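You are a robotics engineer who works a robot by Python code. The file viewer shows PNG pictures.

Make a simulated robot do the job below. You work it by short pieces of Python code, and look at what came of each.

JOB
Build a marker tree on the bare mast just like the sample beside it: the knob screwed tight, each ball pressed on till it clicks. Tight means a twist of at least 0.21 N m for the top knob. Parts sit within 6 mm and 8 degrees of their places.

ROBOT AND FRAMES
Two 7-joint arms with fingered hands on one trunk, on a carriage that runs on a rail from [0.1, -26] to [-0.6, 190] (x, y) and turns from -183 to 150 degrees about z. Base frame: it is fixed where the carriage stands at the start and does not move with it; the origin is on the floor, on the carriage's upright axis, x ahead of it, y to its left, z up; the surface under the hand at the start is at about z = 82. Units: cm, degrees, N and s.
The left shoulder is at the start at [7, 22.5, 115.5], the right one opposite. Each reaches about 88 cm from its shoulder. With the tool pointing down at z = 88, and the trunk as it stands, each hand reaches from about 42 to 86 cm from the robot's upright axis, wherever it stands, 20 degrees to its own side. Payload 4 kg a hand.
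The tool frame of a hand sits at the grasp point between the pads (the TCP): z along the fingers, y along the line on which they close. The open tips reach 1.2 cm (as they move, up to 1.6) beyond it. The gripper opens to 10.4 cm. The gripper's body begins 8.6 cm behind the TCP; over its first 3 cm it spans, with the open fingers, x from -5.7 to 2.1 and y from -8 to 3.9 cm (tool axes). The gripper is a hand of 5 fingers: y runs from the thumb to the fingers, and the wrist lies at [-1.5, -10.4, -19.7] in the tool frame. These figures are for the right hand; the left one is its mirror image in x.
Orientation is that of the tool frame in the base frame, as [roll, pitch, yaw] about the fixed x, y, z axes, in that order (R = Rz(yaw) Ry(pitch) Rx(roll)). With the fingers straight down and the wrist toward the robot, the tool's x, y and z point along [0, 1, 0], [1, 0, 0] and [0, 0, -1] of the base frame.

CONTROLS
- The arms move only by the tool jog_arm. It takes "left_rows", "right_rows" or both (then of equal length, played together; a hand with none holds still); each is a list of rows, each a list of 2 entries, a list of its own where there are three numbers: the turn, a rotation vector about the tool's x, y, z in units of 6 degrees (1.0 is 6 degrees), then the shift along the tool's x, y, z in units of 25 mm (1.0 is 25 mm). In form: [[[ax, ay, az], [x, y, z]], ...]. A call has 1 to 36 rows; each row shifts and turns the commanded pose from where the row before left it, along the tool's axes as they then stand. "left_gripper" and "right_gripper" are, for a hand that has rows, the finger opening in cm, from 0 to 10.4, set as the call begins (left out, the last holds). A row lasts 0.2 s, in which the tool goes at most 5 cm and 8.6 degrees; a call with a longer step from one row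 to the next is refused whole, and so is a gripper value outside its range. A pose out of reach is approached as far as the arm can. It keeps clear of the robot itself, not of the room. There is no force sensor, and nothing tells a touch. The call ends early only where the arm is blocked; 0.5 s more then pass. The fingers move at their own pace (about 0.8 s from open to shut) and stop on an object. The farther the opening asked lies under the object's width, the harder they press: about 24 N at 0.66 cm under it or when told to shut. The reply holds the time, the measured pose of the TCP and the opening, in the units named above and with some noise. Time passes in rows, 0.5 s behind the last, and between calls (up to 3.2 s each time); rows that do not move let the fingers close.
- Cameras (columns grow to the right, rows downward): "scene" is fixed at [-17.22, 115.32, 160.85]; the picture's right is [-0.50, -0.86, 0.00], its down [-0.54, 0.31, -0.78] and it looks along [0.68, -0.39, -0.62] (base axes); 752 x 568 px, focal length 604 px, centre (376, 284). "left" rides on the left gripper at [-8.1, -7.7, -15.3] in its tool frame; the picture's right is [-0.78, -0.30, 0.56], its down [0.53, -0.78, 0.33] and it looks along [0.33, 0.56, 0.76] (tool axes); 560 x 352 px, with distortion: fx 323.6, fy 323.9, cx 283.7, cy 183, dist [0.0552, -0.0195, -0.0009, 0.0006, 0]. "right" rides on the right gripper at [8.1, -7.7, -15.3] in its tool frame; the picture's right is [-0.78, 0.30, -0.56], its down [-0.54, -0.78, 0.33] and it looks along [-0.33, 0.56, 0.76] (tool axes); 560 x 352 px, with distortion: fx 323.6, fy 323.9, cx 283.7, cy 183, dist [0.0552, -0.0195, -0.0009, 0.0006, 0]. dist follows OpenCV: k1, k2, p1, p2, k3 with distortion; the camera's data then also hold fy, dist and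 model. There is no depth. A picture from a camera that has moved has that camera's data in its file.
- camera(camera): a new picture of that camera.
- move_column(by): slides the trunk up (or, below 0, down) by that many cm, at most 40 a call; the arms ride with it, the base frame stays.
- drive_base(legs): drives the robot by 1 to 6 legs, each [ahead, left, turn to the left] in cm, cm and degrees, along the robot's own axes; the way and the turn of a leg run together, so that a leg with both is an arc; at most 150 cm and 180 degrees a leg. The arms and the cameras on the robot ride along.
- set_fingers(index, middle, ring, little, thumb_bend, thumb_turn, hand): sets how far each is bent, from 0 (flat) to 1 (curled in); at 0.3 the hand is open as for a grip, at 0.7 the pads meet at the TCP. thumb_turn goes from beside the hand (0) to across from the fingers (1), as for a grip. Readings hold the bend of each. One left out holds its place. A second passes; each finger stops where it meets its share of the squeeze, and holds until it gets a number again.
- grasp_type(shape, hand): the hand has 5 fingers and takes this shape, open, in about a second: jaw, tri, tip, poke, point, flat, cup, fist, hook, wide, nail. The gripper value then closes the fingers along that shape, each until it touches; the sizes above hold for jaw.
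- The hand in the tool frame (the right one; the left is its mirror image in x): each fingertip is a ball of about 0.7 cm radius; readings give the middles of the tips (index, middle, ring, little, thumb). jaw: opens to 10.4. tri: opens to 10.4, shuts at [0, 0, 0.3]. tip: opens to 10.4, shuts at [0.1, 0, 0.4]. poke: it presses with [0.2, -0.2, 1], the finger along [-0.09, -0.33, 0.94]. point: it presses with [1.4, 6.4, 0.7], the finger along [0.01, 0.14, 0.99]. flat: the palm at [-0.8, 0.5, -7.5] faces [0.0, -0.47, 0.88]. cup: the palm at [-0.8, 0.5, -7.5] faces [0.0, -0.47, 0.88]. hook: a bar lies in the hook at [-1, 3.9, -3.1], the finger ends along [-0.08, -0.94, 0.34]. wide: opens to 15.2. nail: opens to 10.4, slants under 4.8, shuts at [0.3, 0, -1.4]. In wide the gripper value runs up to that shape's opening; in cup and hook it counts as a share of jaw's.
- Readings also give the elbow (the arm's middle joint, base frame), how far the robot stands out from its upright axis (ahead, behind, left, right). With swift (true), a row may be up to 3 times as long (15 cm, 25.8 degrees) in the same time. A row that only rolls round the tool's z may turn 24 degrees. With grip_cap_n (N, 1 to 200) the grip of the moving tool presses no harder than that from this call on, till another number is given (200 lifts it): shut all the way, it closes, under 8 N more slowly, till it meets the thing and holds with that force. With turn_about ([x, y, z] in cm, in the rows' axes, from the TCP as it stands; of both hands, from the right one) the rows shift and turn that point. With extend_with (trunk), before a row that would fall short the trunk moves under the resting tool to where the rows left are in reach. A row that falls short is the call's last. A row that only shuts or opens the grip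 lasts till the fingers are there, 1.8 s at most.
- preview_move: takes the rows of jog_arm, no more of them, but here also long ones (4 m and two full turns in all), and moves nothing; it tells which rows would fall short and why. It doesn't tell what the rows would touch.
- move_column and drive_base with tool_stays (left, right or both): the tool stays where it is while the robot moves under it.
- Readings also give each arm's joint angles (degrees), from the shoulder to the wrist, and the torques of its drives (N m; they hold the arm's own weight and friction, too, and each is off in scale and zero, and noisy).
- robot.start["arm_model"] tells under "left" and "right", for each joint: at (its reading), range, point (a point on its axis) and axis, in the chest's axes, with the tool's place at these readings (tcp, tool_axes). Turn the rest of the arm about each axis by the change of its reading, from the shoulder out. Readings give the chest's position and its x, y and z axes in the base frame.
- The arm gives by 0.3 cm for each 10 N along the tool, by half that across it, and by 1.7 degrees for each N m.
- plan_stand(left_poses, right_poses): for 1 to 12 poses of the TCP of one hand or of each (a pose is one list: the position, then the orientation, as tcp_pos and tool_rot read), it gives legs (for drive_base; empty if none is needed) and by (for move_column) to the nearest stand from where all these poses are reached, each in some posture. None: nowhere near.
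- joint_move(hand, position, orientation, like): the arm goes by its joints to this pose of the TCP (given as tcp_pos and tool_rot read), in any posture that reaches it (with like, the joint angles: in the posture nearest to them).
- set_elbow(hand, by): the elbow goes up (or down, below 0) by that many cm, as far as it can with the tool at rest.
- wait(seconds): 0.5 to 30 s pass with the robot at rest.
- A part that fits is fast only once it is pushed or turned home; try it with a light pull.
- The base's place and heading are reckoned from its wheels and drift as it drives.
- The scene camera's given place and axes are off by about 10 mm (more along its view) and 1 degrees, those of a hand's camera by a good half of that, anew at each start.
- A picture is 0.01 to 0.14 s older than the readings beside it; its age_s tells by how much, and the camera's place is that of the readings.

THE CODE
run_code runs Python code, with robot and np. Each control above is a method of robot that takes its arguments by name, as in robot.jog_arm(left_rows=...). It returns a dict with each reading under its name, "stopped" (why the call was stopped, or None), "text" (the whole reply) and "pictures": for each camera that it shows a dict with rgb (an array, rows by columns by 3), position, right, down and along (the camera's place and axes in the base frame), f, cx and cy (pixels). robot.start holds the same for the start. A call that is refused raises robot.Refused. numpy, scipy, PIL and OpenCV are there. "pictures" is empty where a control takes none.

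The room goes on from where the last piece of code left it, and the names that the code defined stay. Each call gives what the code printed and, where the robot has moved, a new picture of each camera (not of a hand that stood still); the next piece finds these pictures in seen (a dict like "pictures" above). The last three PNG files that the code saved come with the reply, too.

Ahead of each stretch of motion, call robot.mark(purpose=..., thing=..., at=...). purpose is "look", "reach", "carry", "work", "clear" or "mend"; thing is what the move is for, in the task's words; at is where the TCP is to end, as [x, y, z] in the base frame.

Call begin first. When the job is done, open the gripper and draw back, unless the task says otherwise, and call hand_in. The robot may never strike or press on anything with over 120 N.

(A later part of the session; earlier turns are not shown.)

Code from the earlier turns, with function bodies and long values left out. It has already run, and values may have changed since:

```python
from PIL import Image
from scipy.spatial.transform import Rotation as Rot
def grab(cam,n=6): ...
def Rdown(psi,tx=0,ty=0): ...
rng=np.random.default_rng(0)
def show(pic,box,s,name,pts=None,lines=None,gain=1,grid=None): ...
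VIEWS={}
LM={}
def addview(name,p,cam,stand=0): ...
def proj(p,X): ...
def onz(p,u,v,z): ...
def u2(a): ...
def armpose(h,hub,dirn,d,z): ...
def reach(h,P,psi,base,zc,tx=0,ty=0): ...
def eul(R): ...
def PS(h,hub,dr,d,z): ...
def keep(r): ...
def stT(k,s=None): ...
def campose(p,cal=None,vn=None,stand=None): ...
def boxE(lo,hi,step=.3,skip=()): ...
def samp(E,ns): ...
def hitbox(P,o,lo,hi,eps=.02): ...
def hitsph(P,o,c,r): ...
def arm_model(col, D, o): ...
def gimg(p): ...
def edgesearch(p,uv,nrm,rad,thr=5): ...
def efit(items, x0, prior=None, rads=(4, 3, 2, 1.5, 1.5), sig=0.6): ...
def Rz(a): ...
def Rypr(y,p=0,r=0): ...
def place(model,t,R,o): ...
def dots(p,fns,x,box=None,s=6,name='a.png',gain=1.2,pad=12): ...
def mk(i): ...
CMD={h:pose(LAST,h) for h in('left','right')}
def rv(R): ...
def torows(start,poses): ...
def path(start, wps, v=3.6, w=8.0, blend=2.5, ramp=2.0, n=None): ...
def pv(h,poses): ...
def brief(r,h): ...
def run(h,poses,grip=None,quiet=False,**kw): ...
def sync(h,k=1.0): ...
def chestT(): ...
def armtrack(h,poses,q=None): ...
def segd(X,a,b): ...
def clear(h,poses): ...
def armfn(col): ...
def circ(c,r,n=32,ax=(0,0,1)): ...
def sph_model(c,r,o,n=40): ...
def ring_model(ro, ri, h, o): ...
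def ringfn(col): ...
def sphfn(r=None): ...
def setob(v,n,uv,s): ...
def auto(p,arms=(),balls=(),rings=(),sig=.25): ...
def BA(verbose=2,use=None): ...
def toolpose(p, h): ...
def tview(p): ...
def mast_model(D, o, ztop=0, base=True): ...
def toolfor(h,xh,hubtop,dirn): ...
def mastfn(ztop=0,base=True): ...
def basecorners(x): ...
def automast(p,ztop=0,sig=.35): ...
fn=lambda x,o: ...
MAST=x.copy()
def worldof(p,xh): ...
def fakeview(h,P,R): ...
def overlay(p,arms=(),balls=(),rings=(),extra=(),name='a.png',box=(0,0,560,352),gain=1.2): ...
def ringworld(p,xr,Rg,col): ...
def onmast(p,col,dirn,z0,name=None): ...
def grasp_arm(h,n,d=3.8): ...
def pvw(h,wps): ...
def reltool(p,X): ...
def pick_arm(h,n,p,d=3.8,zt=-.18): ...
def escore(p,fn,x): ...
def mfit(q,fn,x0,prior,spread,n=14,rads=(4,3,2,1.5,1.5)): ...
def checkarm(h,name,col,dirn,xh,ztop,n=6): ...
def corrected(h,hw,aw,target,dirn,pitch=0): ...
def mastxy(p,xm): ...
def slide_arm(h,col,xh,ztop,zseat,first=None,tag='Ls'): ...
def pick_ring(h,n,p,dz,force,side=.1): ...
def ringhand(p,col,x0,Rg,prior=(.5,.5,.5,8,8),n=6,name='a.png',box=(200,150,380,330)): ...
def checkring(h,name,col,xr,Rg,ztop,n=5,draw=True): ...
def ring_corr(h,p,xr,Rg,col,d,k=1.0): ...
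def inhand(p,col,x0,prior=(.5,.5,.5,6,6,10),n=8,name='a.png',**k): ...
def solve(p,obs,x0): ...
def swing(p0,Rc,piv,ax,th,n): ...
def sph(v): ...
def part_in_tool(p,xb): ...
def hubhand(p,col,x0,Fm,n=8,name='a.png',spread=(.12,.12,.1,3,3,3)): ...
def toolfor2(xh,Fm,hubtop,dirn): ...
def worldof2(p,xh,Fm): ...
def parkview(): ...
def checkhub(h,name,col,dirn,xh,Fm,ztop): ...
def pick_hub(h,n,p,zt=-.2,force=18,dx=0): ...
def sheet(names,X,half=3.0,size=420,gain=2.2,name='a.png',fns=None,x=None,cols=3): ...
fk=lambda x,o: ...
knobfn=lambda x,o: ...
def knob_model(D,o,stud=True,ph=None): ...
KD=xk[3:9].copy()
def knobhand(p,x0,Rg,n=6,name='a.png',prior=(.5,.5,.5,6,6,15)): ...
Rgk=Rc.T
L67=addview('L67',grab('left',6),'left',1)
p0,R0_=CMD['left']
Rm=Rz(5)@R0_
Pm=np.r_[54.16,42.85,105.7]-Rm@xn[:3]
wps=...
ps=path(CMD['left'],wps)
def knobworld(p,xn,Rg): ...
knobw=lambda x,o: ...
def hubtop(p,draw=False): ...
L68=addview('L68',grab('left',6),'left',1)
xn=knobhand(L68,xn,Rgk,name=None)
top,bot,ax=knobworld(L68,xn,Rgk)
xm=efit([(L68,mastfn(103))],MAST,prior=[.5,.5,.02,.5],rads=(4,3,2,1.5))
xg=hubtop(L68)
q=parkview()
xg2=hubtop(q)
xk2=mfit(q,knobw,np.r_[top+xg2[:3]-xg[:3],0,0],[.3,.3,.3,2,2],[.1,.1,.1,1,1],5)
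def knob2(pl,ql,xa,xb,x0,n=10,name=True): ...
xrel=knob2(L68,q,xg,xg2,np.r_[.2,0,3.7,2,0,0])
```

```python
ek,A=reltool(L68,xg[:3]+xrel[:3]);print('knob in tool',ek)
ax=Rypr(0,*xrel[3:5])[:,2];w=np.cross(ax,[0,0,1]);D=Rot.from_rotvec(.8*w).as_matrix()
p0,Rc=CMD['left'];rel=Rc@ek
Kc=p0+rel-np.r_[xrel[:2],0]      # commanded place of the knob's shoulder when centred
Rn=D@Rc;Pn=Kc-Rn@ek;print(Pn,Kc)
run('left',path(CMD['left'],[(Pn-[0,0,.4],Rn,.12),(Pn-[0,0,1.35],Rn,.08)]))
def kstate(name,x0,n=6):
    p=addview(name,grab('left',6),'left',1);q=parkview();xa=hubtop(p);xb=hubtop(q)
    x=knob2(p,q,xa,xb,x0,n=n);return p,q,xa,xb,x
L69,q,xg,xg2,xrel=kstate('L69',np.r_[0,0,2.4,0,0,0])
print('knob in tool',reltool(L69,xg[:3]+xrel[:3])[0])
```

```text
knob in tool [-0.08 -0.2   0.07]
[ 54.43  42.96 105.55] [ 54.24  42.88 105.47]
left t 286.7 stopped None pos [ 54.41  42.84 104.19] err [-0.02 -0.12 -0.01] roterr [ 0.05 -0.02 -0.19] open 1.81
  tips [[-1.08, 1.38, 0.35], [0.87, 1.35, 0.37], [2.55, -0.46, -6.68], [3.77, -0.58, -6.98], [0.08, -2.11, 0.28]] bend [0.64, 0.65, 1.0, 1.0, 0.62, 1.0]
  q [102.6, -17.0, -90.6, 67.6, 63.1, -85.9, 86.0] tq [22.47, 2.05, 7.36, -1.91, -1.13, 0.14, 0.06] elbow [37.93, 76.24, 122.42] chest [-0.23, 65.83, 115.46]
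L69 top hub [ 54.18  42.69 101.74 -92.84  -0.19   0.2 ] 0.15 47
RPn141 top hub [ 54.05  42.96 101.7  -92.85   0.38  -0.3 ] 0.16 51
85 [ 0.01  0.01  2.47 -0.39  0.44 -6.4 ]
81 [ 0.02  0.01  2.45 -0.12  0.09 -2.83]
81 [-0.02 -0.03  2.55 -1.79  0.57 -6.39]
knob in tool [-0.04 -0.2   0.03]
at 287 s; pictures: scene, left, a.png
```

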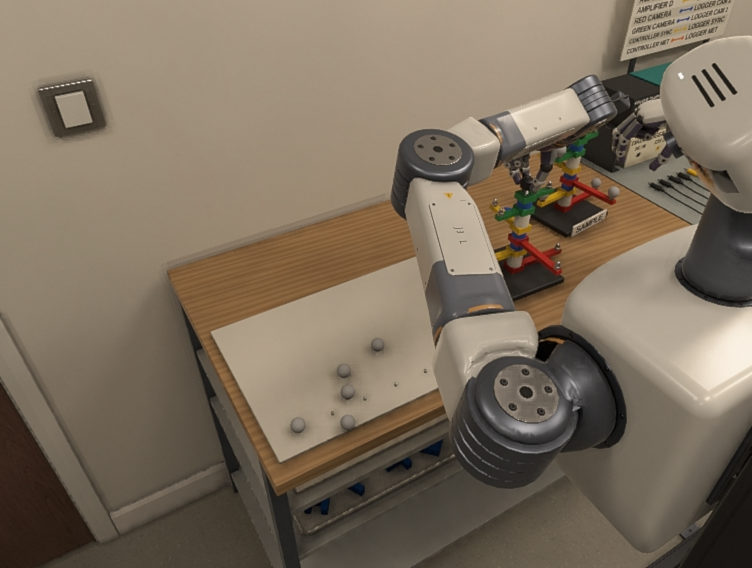

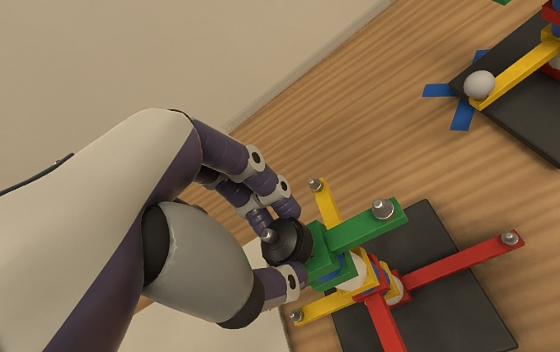

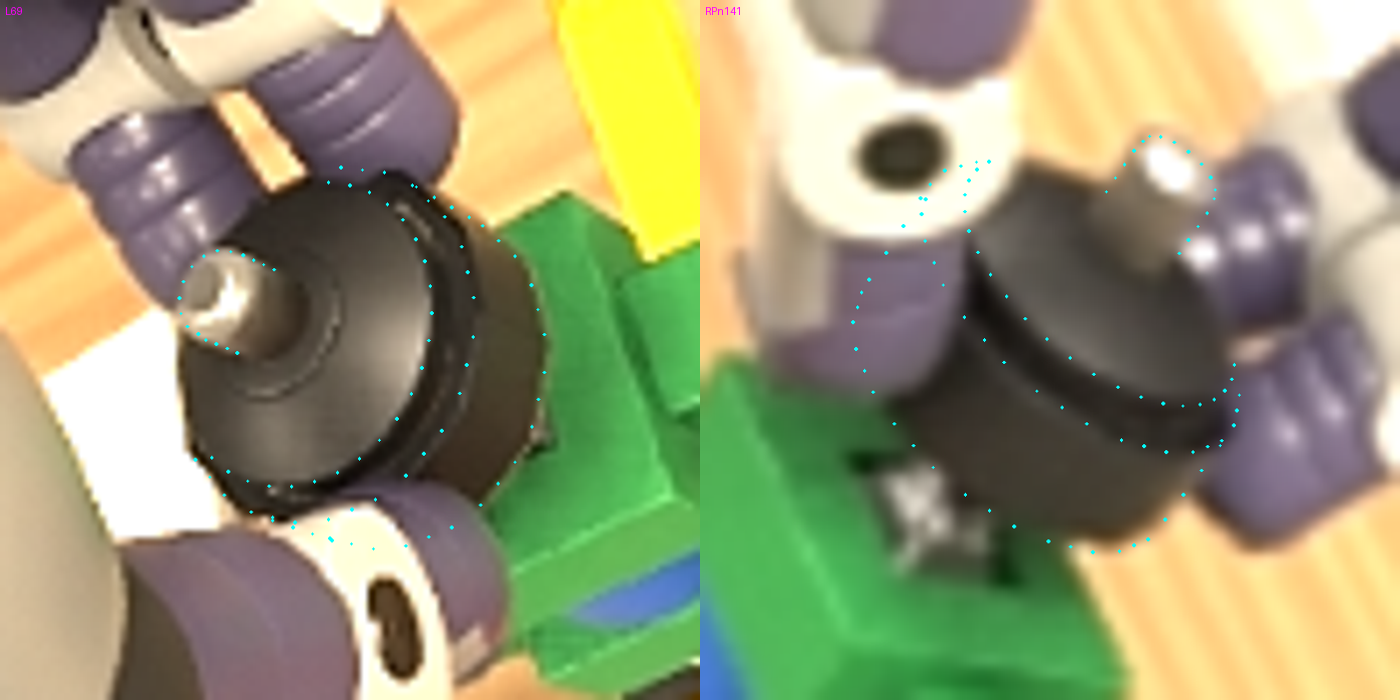

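```python
p0,Rc=CMD['left']
run('left',path(CMD['left'],[(p0-[0,0,.45],Rc,.06)]))
L70,q,xg,xg2,xrel=kstate('L70',np.r_[0,0,2.2,0,0,-5])
print('knob in tool',reltool(L70,xg[:3]+xrel[:3])[0])
```

```text
left t 288.0 stopped None pos [ 54.44  43.06 103.68] err [ 0.01  0.1  -0.07] roterr [ 0.05 -0.02 -0.19] open 1.79
  tips [[-1.08, 1.38, 0.35], [0.87, 1.35, 0.37], [2.55, -0.46, -6.68], [3.77, -0.58, -6.98], [0.06, -2.13, 0.31]] bend [0.64, 0.65, 1.0, 1.0, 0.62, 1.0]
  q [102.2, -16.9, -90.8, 67.8, 62.8, -85.7, 86.2] tq [22.48, 1.53, 7.56, -1.83, -0.76, 0.36, 0.02] elbow [38.15, 76.53, 122.2] chest [-0.23, 65.86, 115.46]
L70 top hub [ 54.13  42.57 101.82 -92.5    3.18  -0.06] 0.13 43
RPn143 top hub [ 54.18  43.05 101.69 -92.03   4.21  -0.36] 0.18 45
85 [ 0.04  0.09  1.99 -0.33  0.41 -8.1 ]
85 [ 0.06  0.11  1.94  0.62  0.09 -2.48]
84 [ 0.05  0.1   1.96  0.64  0.25 -7.25]
knob in tool [-0.07 -0.19 -0.  ]
at 288 s; pictures: scene, left, a.png
```

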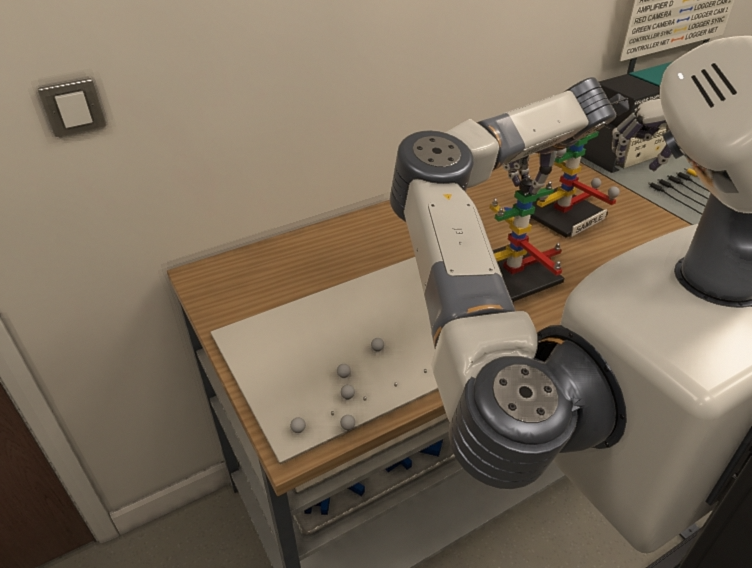

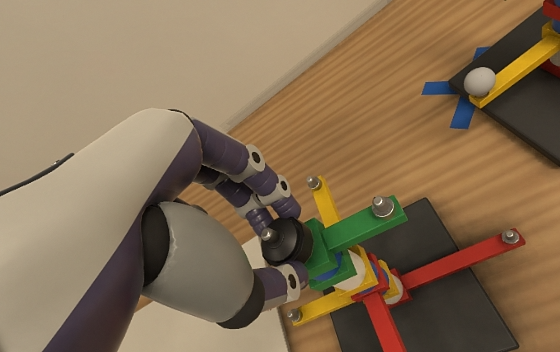

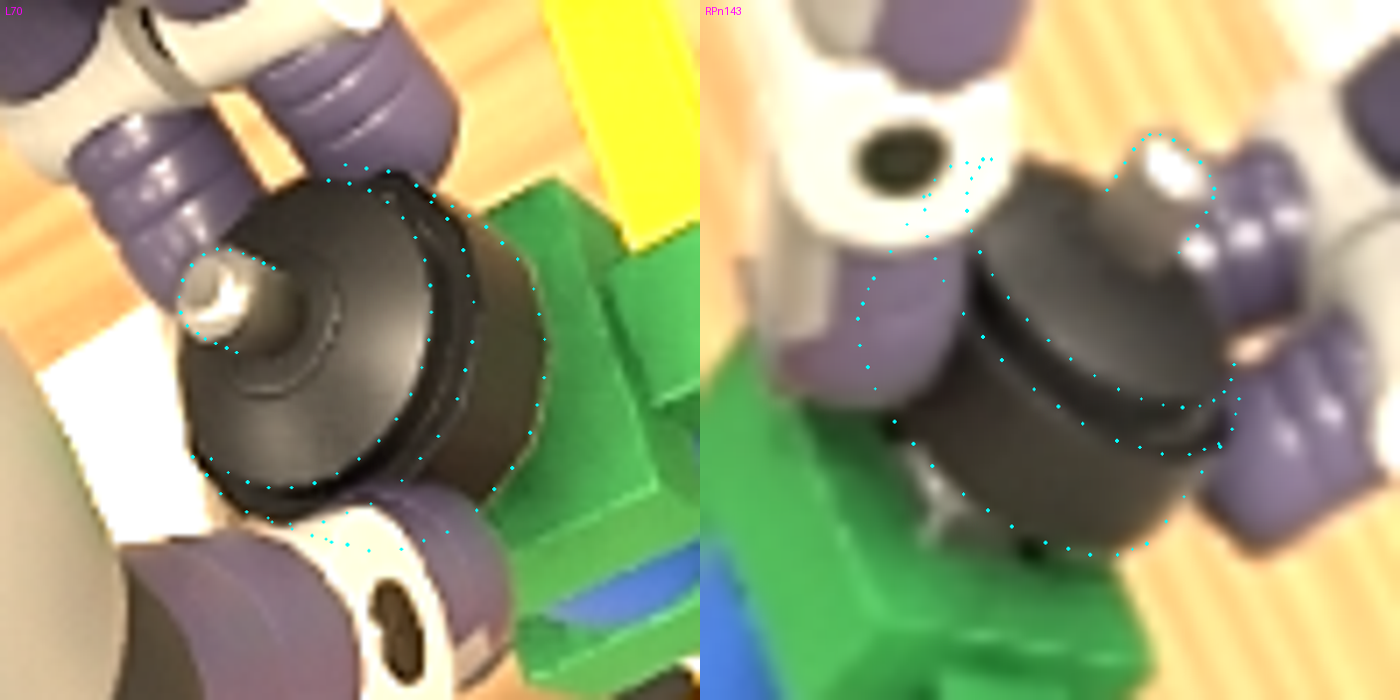

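```python
a=show(VIEWS['RPn141'],(170,30,280,140),6,None,gain=1.5);b=show(q,(170,30,280,140),6,None,gain=1.5)
im=Image.new('RGB',(1320,660));im.paste(a,(0,0));im.paste(b,(660,0));im.save('a.png')
a=show(L69,(250,170,420,300),4,None,gain=1.5);b=show(L70,(250,170,420,300),4,None,gain=1.5)
im=Image.new('RGB',(1360,520));im.paste(a,(0,0));im.paste(b,(680,0));im.save('b.png')
```

```text
at 288 s; pictures: a.png, b.png
```

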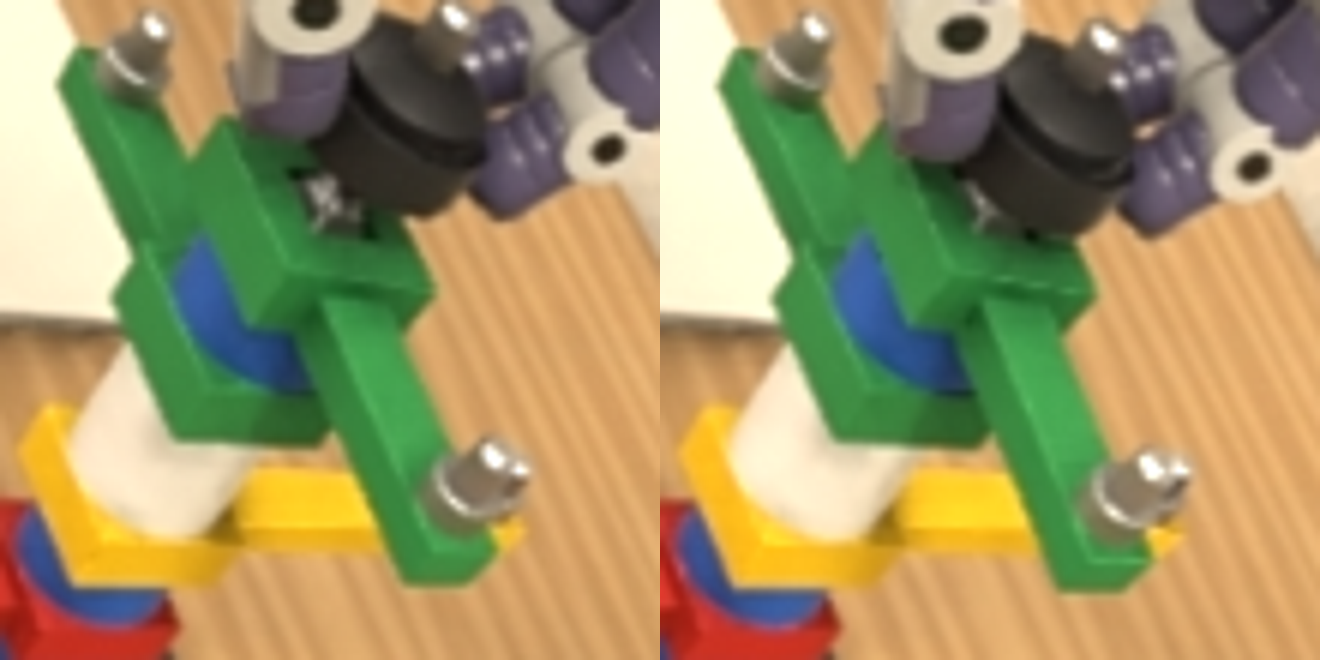

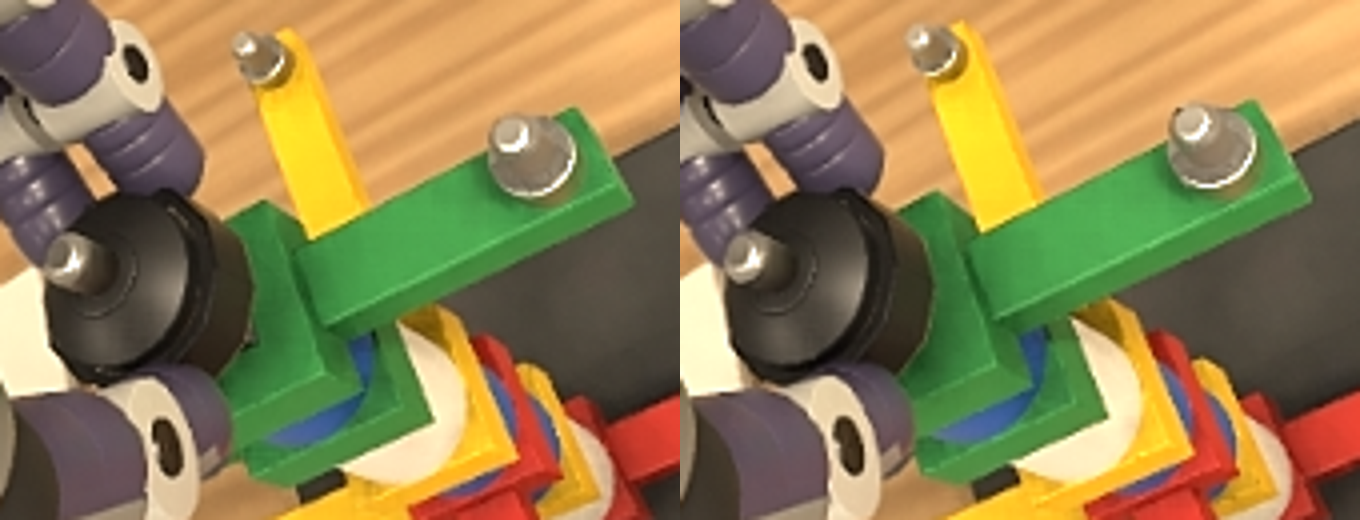

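```python
ek=np.array([-.06,-.2,0])
p0,Rc=CMD['left'];Kc=p0+Rc@ek
robot.mark(purpose='work',thing='knob',at=list(np.round(Kc-[0,0,.35],1)))
def turnposes(K,Rc,e,ang,dz,step=7.,ramp=2.5,dz0=0):
    n=int(np.ceil(abs(ang)/step+ramp));t=np.arange(1,n+1)
    v=np.minimum(1,np.minimum(t-.5,n-t+.5)/ramp);s=np.cumsum(v)/v.sum()
    out=[]
    for i,si in enumerate(s):
        R=Rz(ang*si)@Rc;out.append((K+[0,0,dz*si+dz0*min(1,(i+1)/3)]-R@e,R))
    return out
ps=turnposes(Kc,Rc,ek,-108,-.08,step=6,dz0=-.3)
print(robot.preview_move(left_rows=torows(CMD['left'],ps))['text'])
run('left',ps)
L71,q,xg,xg2,xrel=kstate('L71',np.r_[0,0,1.85,0,0,10])
print('knob in tool',reltool(L71,xg[:3]+xrel[:3])[0])
show(q,(100,0,360,200),4,'b.png',gain=1.3)
```

```text
every row is in reach
left fingertips at the last pose, as now bent (base frame): [[52.7, 41.7, 102.9], [54.5, 41.1, 102.9], [56.9, 42.6, 109.8], [58.1, 42.4, 110.1], [54.8, 44.7, 102.8]]
left t 292.5 stopped None pos [ 54.22  42.71 103.68] err [-0.01  0.02  0.31] roterr [-0.39  0.18 -0.18] open 1.97
  tips [[-0.97, 1.49, 0.47], [0.82, 1.49, 0.34], [2.55, -0.46, -6.68], [3.77, -0.58, -6.98], [0.06, -2.13, 0.31]] bend [0.64, 0.64, 1.0, 1.0, 0.61, 1.0]
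  q [95.0, -16.0, -82.7, 36.3, 122.4, -75.5, -57.5] tq [21.92, -0.09, 3.88, -0.36, 0.52, -0.84, 0.07] elbow [38.71, 76.93, 118.63] chest [-0.25, 65.82, 115.44]
L71 top hub [ 54.2   42.67 101.61 -92.47   4.39  -2.59] 0.15 30
RPn145 top hub [ 54.16  43.05 101.71 -93.03   3.08  -0.7 ] 0.22 47
80 [ 0.    0.09  2.02 -0.83  2.54  1.27]
79 [ 0.01  0.07  2.01 -0.83  2.05 10.44]
78 [ 0.01  0.07  2.01 -0.82  2.05 10.78]
knob in tool [-0.07 -0.21 -0.08]
at 293 s; pictures: scene, left, a.png, b.png
```

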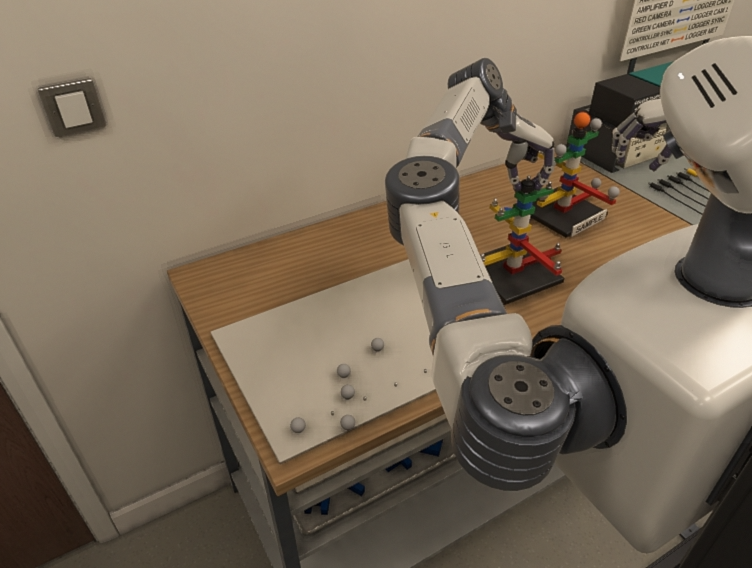

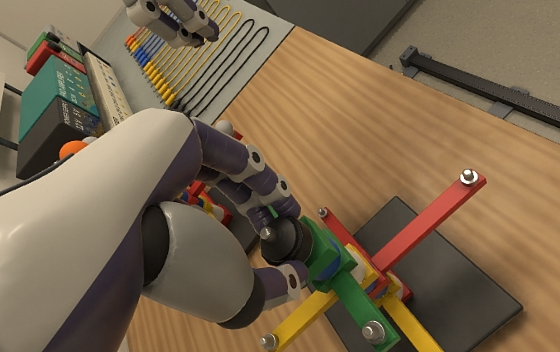

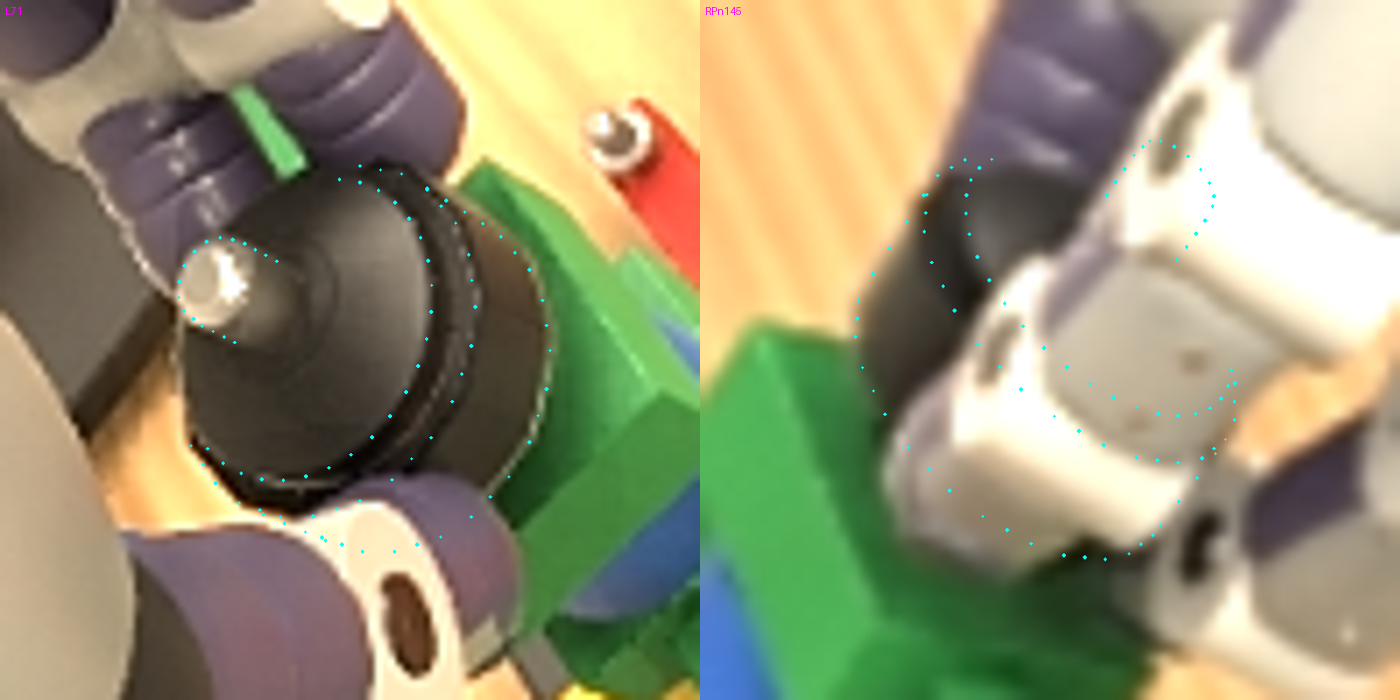

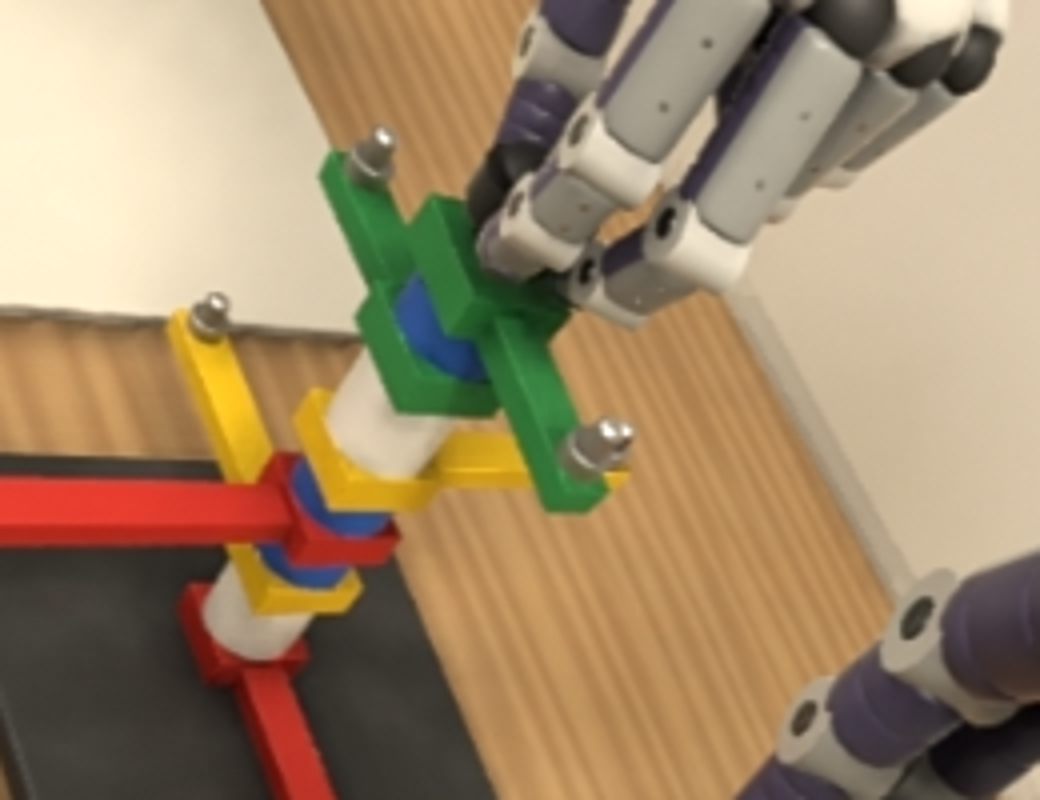

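```python
pts=np.array([[54.1,42.9,104.8],[54.1,42.9,101.8],[54.1,42.9,93],[46.5,50.6,83.6],[61.8,50,83.6],[46.4,60.5,84.5]])
for P,psi,tx,ty in [((46.5,64,95),-60,-20,0),((46.5,64,95),-50,-25,0),((46.5,65,96),-40,-25,0),((46.5,65,96),-40,-20,-15),((46.5,66,96),-30,-15,-20),((46.5,66,98),-50,-15,-10),((48,68,98),-45,-20,-10),((48,68,95),-45,-25,-20),((48,68,95),-45,25,-20)]:
    R=Rdown(psi,tx,ty);v=fakeview('left',np.array(P,float),R);o,_=campose(v)
    print(P,psi,tx,ty,'cam',np.round(o),np.round(proj(v,pts)).astype(int).tolist(),'wrist',np.round(P+R@[1.5,-10.4,-19.7]))
```

```text
(46.5, 64, 95) -60 -20 0 cam [ 33.  71. 106.] [[225, -26], [248, 4], [303, 76], [398, 172], [285, 188], [377, 263]] wrist [ 40.  79. 110.]
(46.5, 64, 95) -50 -25 0 cam [ 32.  69. 105.] [[271, -39], [293, -7], [344, 70], [432, 181], [315, 183], [390, 275]] wrist [ 36.  79. 108.]
(46.5, 65, 96) -40 -25 0 cam [ 31.  67. 106.] [[320, -68], [340, -33], [389, 53], [468, 180], [347, 166], [409, 273]] wrist [ 34.  78. 109.]
(46.5, 65, 96) -40 -20 -15 cam [ 34.  69. 109.] [[352, -66], [362, -25], [383, 69], [430, 203], [317, 166], [372, 281]] wrist [ 37.  80. 110.]
(46.5, 66, 96) -30 -15 -20 cam [ 35.  69. 111.] [[420, -99], [420, -50], [421, 57], [442, 204], [333, 145], [371, 271]] wrist [ 37.  80. 111.]
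(46.5, 66, 98) -50 -15 -10 cam [ 35.  71. 112.] [[298, -51], [312, -15], [345, 66], [412, 179], [299, 165], [379, 260]] wrist [ 40.  80. 114.]
(48, 68, 98) -45 -20 -10 cam [ 35.  73. 111.] [[358, -60], [369, -23], [395, 62], [459, 183], [337, 163], [417, 261]] wrist [ 39.  83. 112.]
(48, 68, 95) -45 -25 -20 cam [ 36.  75. 107.] [[382, -56], [386, -17], [398, 75], [445, 201], [325, 170], [395, 269]] wrist [ 40.  85. 107.]
(48, 68, 95) -45 25 -20 cam [ 46.  67. 114.] [[269, -400], [277, -317], [290, -122], [352, 64], [206, 29], [329, 160]] wrist [ 54.  75. 115.]
at 293 s; pictures: none, as the robot has not moved
```

```python
def run2(pl,prr,gl=None,gr=None,**kw):
    n=max(len(pl),len(prr));pl=pl+[pl[-1]]*(n-len(pl));prr=prr+[prr[-1]]*(n-len(prr))
    for i in range(0,n,36):
        a,b=pl[i:i+36],prr[i:i+36];k=dict(left_rows=torows(CMD['left'],a),right_rows=torows(CMD['right'],b))
        if i==0 and gl is not None:k['left_gripper']=gl
        if i==0 and gr is not None:k['right_gripper']=gr
        r=keep(robot.jog_arm(**k,**kw));CMD['left']=a[-1];CMD['right']=b[-1]
        if r.get('stopped') or 'short' in r['text']:print(r['text']);break
    brief(r,'left');brief(r,'right');return r
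def pv2(pl,prr):
    n=max(len(pl),len(prr));pl=pl+[pl[-1]]*(n-len(pl));prr=prr+[prr[-1]]*(n-len(prr))
    print(n,robot.preview_move(left_rows=torows(CMD['left'],pl[:36]),right_rows=torows(CMD['right'],prr[:36]))['text'])
p0,Rc=CMD['left']
Ro=Rdown(-65,-2,0);Ph=LM['orange']+[0,0,5.5]
pl=path(CMD['left'],[(p0+[0,0,4.6],Rc,.5),(p0+[-2,9,5.2],Rdown(-95,-2,0)),(Ph+[.5,0,11],Ro),(Ph,Ro,.7)])
KR=np.array([54.08,42.95,103.75])
Rs=Rdown(165,-2,0)
prr=[CMD['right']]*5+path(CMD['right'],[(np.array([50,33,109.5]),Rdown(110,-4,0)),(KR+[0,-1,5.3],Rs),(KR+[0,0,4],Rs,.5)])
print(len(pl),len(prr));clear('left',pl);clear('right',prr);pv2(pl,prr)
```

```text
16 24
arm axis clearance {'mast': np.float64(23.0), 's_top': np.float64(39.7), 's_gL': np.float64(37.8)} allok True q end [  99.   25. -111.  111.   71.  -35.   33.] elbow [ 38.01 101.03 119.84]
arm axis clearance {'mast': np.float64(25.4), 's_top': np.float64(25.1), 's_gL': np.float64(28.8)} allok True q end [ 120.   23. -133.   58.  153. -113. -140.] elbow [ 34.99  31.26 130.22]
24 every row is in reach
left fingertips at the last pose, as now bent (base frame): [[46.0, 58.7, 89.5], [47.7, 59.5, 89.5], [48.3, 62.1, 96.4], [49.3, 62.8, 96.8], [45.4, 62.4, 89.5]]
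right fingertips at the last pose, as now bent (base frame): [[51.1, 42.7, 107.4], [51.5, 44.5, 107.4], [55.7, 45.0, 113.2], [56.1, 46.1, 113.8], [57.0, 42.0, 107.3]]
at 293 s; pictures: scene
```

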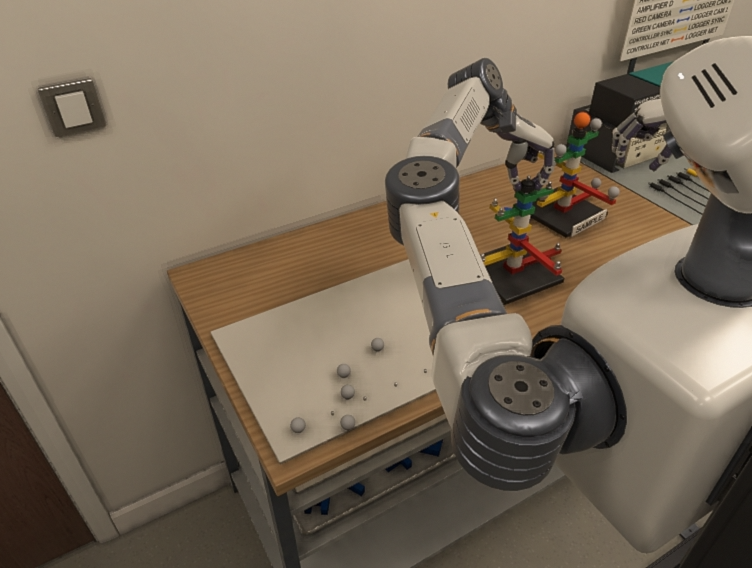

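```python
Rs=Rdown(152)
prr=[CMD['right']]*5+path(CMD['right'],[(np.array([50,33,109.5]),Rdown(105,-4,0)),(KR+[0,-1,5.3],Rs),(KR+[0,0,4],Rs,.5)])
robot.mark(purpose='clear',thing='knob',at=list(np.round(p0+[0,0,4.6],1)))
run('left',[CMD['left']],grip=4.8,quiet=True)
L72,q,xg,xg2,xrel=kstate('L72',np.r_[0,0,2.0,0,0,6],n=4)
assert np.abs(xrel[:2]).max()<.3 and abs(xrel[2]-2)<.4
robot.mark(purpose='reach',thing='knob',at=list(np.round(KR,1)))
run2(pl,prr,gr=4.2)
R40=addview('R40',grab('right',6),'right',1);L73=addview('L73',grab('left',6),'left',1)
xg2=hubtop(R40)
xw=mfit(R40,knobw,np.r_[xg2[:3]+[0,0,2],0,0],[.2,.2,.2,1.5,1.5],[.08,.08,.08,1,1],6);print(xw,xw[:3]-xg2[:3],mfit.score)
dots(R40,[lambda x,o:armfn('green')(xg2,o),lambda x,o:knobw(xw,o)],None,box=(140,170,340,340),name='a.png',gain=1.6,s=6)
```

```text
L72 top hub [ 54.14  42.66 101.52 -92.08   4.55  -2.39] 0.12 39
RPn147 top hub [ 54.03  42.9  101.77 -92.5    1.86  -5.07] 0.17 40
74 [ 0.    0.07  2.05 -0.09  1.54  7.82]
73 [ 0.    0.07  2.05 -0.36  1.33  0.15]
72 [0.01 0.06 2.   0.63 2.58 5.71]
left t 298.9 stopped None pos [46.21 60.61 89.94] err [-0.18  0.15 -0.03] roterr [ 0.1   0.27 -0.4 ] open 4.79
  tips [[-0.98, 3.09, 0.4], [0.82, 3.23, 0.34], [2.55, -0.69, -5.59], [3.62, -0.82, -6.22], [0.01, -3.14, 0.27]] bend [0.51, 0.51, 0.95, 0.96, 0.51, 1.0]
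  q [98.0, 25.5, -110.3, 111.2, 71.0, -36.1, 31.3] tq [22.51, 0.12, 8.85, -0.81, -0.35, 0.99, 0.08] elbow [38.14, 101.03, 119.49] chest [-0.23, 65.83, 115.51]
right t 298.9 stopped None pos [ 54.12  42.8  107.67] err [ 0.04 -0.15 -0.08] roterr [-0.09  0.05 -0.  ] open 4.23
  tips [[0.94, 2.79, 0.4], [-0.91, 2.83, 0.41], [-2.49, -0.65, -5.56], [-3.65, -0.81, -6.16], [0.02, -2.92, 0.28]] bend [0.54, 0.54, 0.95, 0.96, 0.54, 1.0]
  q [112.1, 32.4, -111.2, 61.9, 142.2, -111.5, -119.2] tq [16.84, -2.89, 6.58, -2.27, 0.53, -0.43, -0.11] elbow [34.57, 26.72, 126.43] chest [-0.23, 65.83, 115.51]
R40 top hub [ 54.22  42.89 101.7  -91.67   0.46  -3.98] 0.21 40
[ 54.28  42.78 104.06   0.84   0.89] [ 0.07 -0.12  2.35] 39.86409591012753
at 299 s; pictures: scene, right, left, a.png
```

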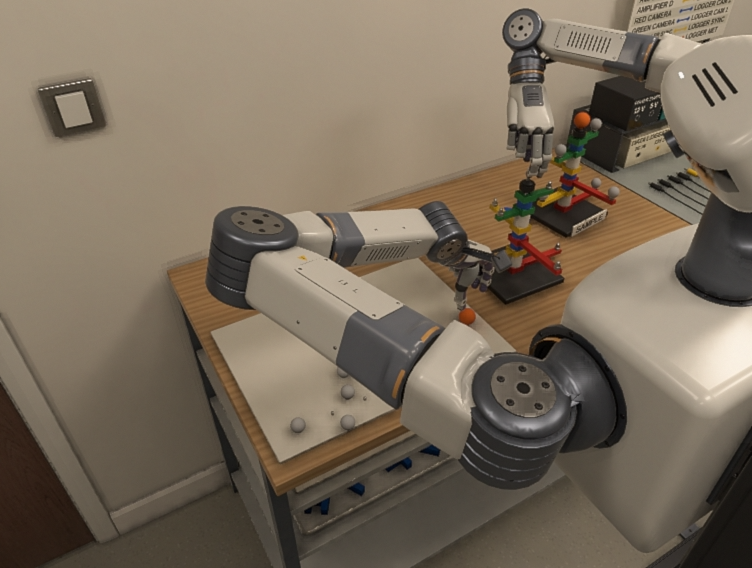

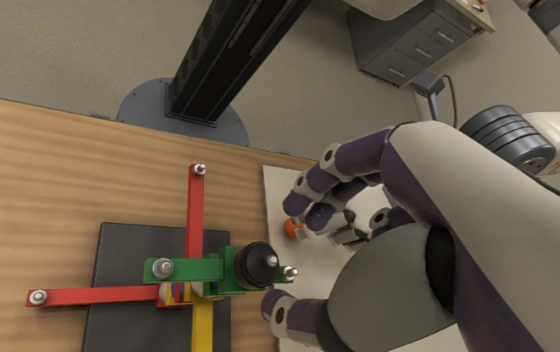

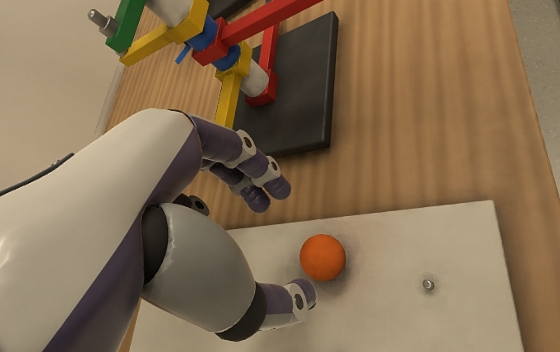

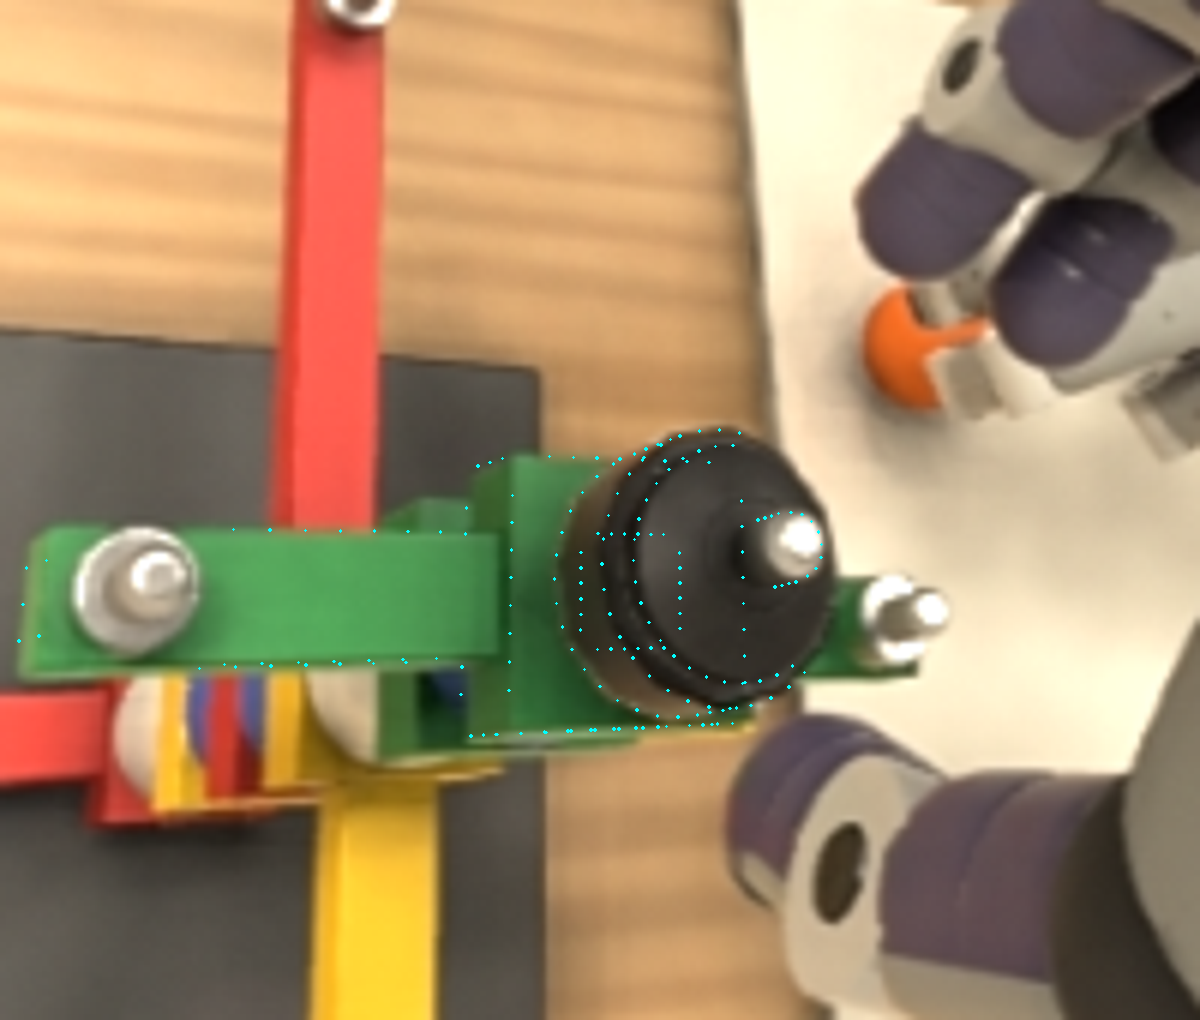

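```python
u=proj(R40,xw[:3])[0];Xk=onz(R40,*u,xg2[2]+2.03);print(Xk)
xt,A=reltool(R40,Xk);p0,Rc=CMD['right'];print(xt)
Pg=p0+A@(xt-np.array([0,0,-.1]));print(Pg)
run('right',path(CMD['right'],[(Pg+[0,0,1.8],Rc,.45),(Pg,Rc,.2)]))
R41=addview('R41',grab('right',6),'right',1)
RgR=Rc.T
xn=knobhand(R41,np.r_[0,0,-.1,0,0,6],RgR,prior=(.5,.5,.5,2,2,10))
ps=turnposes(Pg,Rc,np.zeros(3),-275,-.1,step=10,dz0=-.2)
print(len(ps),robot.preview_move(right_rows=torows(CMD['right'],ps))['text'])
```

```text
[ 54.24  42.97 103.73]
[-0.12  0.01  3.98]
[ 54.13  43.06 103.67]
right t 300.6 stopped None pos [ 54.12  42.94 103.56] err [-0.01 -0.12 -0.11] roterr [-0.04  0.14 -0.  ] open 4.23
  tips [[0.94, 2.79, 0.4], [-0.91, 2.83, 0.41], [-2.49, -0.65, -5.56], [-3.65, -0.81, -6.16], [0.02, -2.92, 0.28]] bend [0.54, 0.54, 0.95, 0.96, 0.54, 1.0]
  q [109.3, 33.3, -112.5, 64.4, 140.7, -107.1, -120.5] tq [17.0, -1.88, 6.8, -1.77, 0.51, -0.24, 0.0] elbow [34.72, 26.26, 124.6] chest [-0.22, 65.83, 115.44]
knob in hand [ 0.25 -0.2  -0.5  -0.16 -0.28  7.87] sd [0.05 0.04 0.1  0.63 1.09 3.41] rms 0.2 89 45
30 every row is in reach
right fingertips at the last pose, as now bent (base frame): [[53.5, 40.1, 103.0], [52.0, 41.1, 103.0], [52.5, 44.9, 108.9], [51.7, 45.6, 109.6], [55.8, 45.4, 103.1]]
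at 301 s; pictures: scene, right, a.png
```

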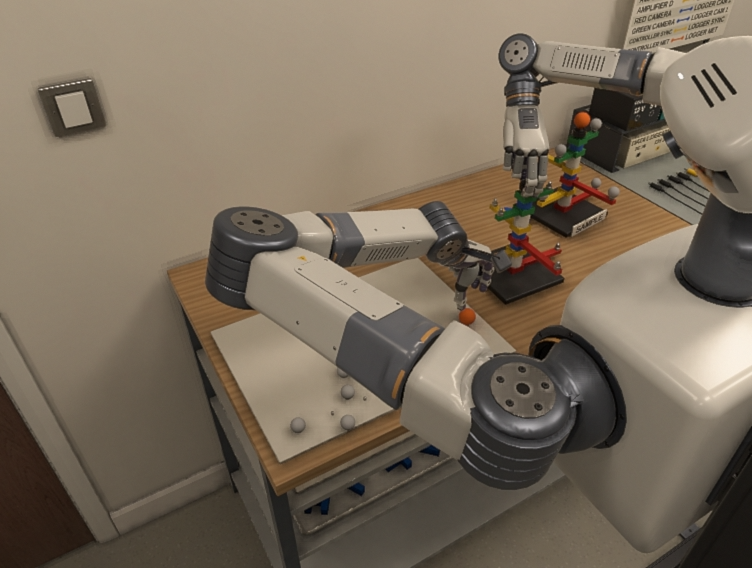

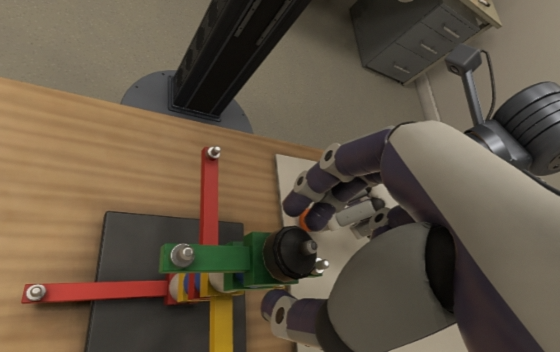

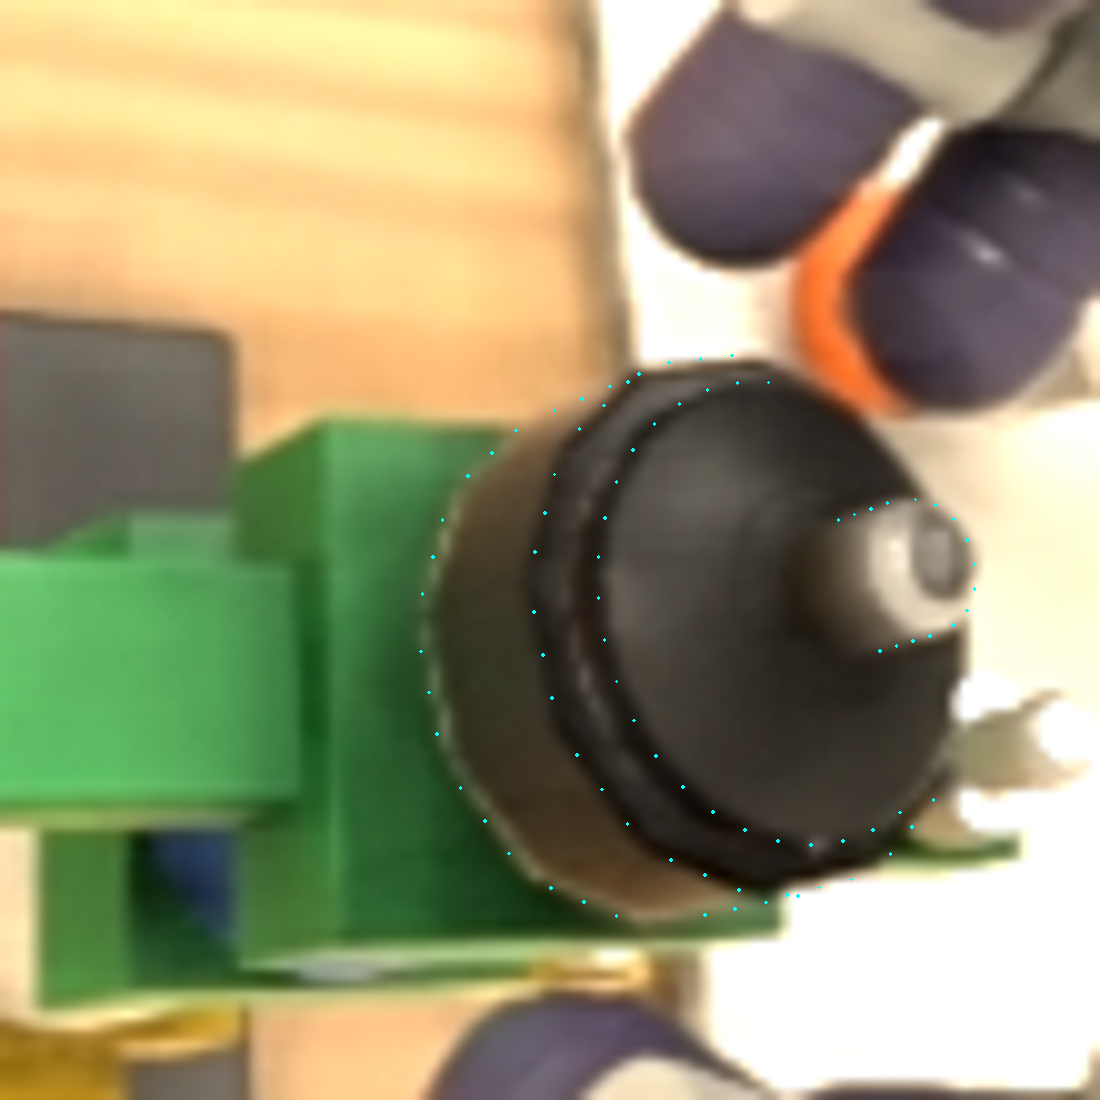

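```python
S41=addview('S41',grab('scene',8),'scene',1)
robot.mark(purpose='work',thing='knob',at=list(np.round(Pg-[0,0,.2],1)))
run('right',[CMD['right']],grip=0,grip_cap_n=10)
R42=addview('R42',grab('right',6),'right',1);xn=knobhand(R42,xn,RgR,prior=(.5,.5,.5,2,2,10),name='b.png')
run('right',ps)
R43=addview('R43',grab('right',6),'right',1);xn=knobhand(R43,xn,RgR,prior=(.5,.5,.5,2,2,10))
L74=addview('L74',grab('left',6),'left',1)
for p in (L73,L74): print(efit([(p,mastfn(103))],MAST,prior=[.5,.5,.02,2],rads=(4,3,2,1.5)))
```

```text
right t 302.0 stopped None pos [ 54.07  42.94 103.6 ] err [-0.06 -0.12 -0.07] roterr [-0.04  0.14 -0.  ] open 2.13
  tips [[0.92, 1.82, 0.53], [-0.87, 1.82, 0.41], [-2.52, -0.7, -5.69], [-3.59, -0.83, -6.31], [-0.01, -1.98, 0.33]] bend [0.61, 0.62, 0.96, 0.97, 0.61, 1.0]
  q [109.3, 33.3, -112.5, 64.5, 140.7, -107.2, -120.5] tq [17.21, -1.82, 6.52, -2.19, 0.43, -0.2, -0.14] elbow [35.05, 26.26, 124.54] chest [-0.25, 65.84, 115.44]
knob in hand [ 0.02 -0.08 -0.19  0.28  0.96 37.95] sd [0.06 0.05 0.11 0.79 1.11 4.53] rms 0.18 83 39
right t 308.3 stopped None pos [ 54.28  42.86 103.52] err [ 0.15 -0.2   0.15] roterr [-0.22 -0.34  0.3 ] open 2.02
  tips [[0.93, 1.68, 0.54], [-0.95, 1.76, 0.31], [-2.52, -0.5, -6.4], [-3.77, -0.55, -7.07], [0.04, -1.92, 0.31]] bend [0.61, 0.63, 1.0, 1.0, 0.61, 1.0]
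  q [120.4, 22.3, -126.1, 80.2, 114.2, -110.5, 166.9] tq [15.46, -1.61, 5.25, -3.58, -0.66, -0.07, 0.07] elbow [35.16, 31.99, 130.68] chest [-0.31, 65.8, 115.66]
knob in hand [ 0.11 -0.15 -0.44 -0.94 -1.58 40.96] sd [0.06 0.05 0.11 0.76 1.12 3.65] rms 0.18 82 41
[54.17 42.73 83.57 -2.18]
[54.18 42.7  83.56 -2.12]
at 308 s; pictures: scene, right, b.png, a.png
```

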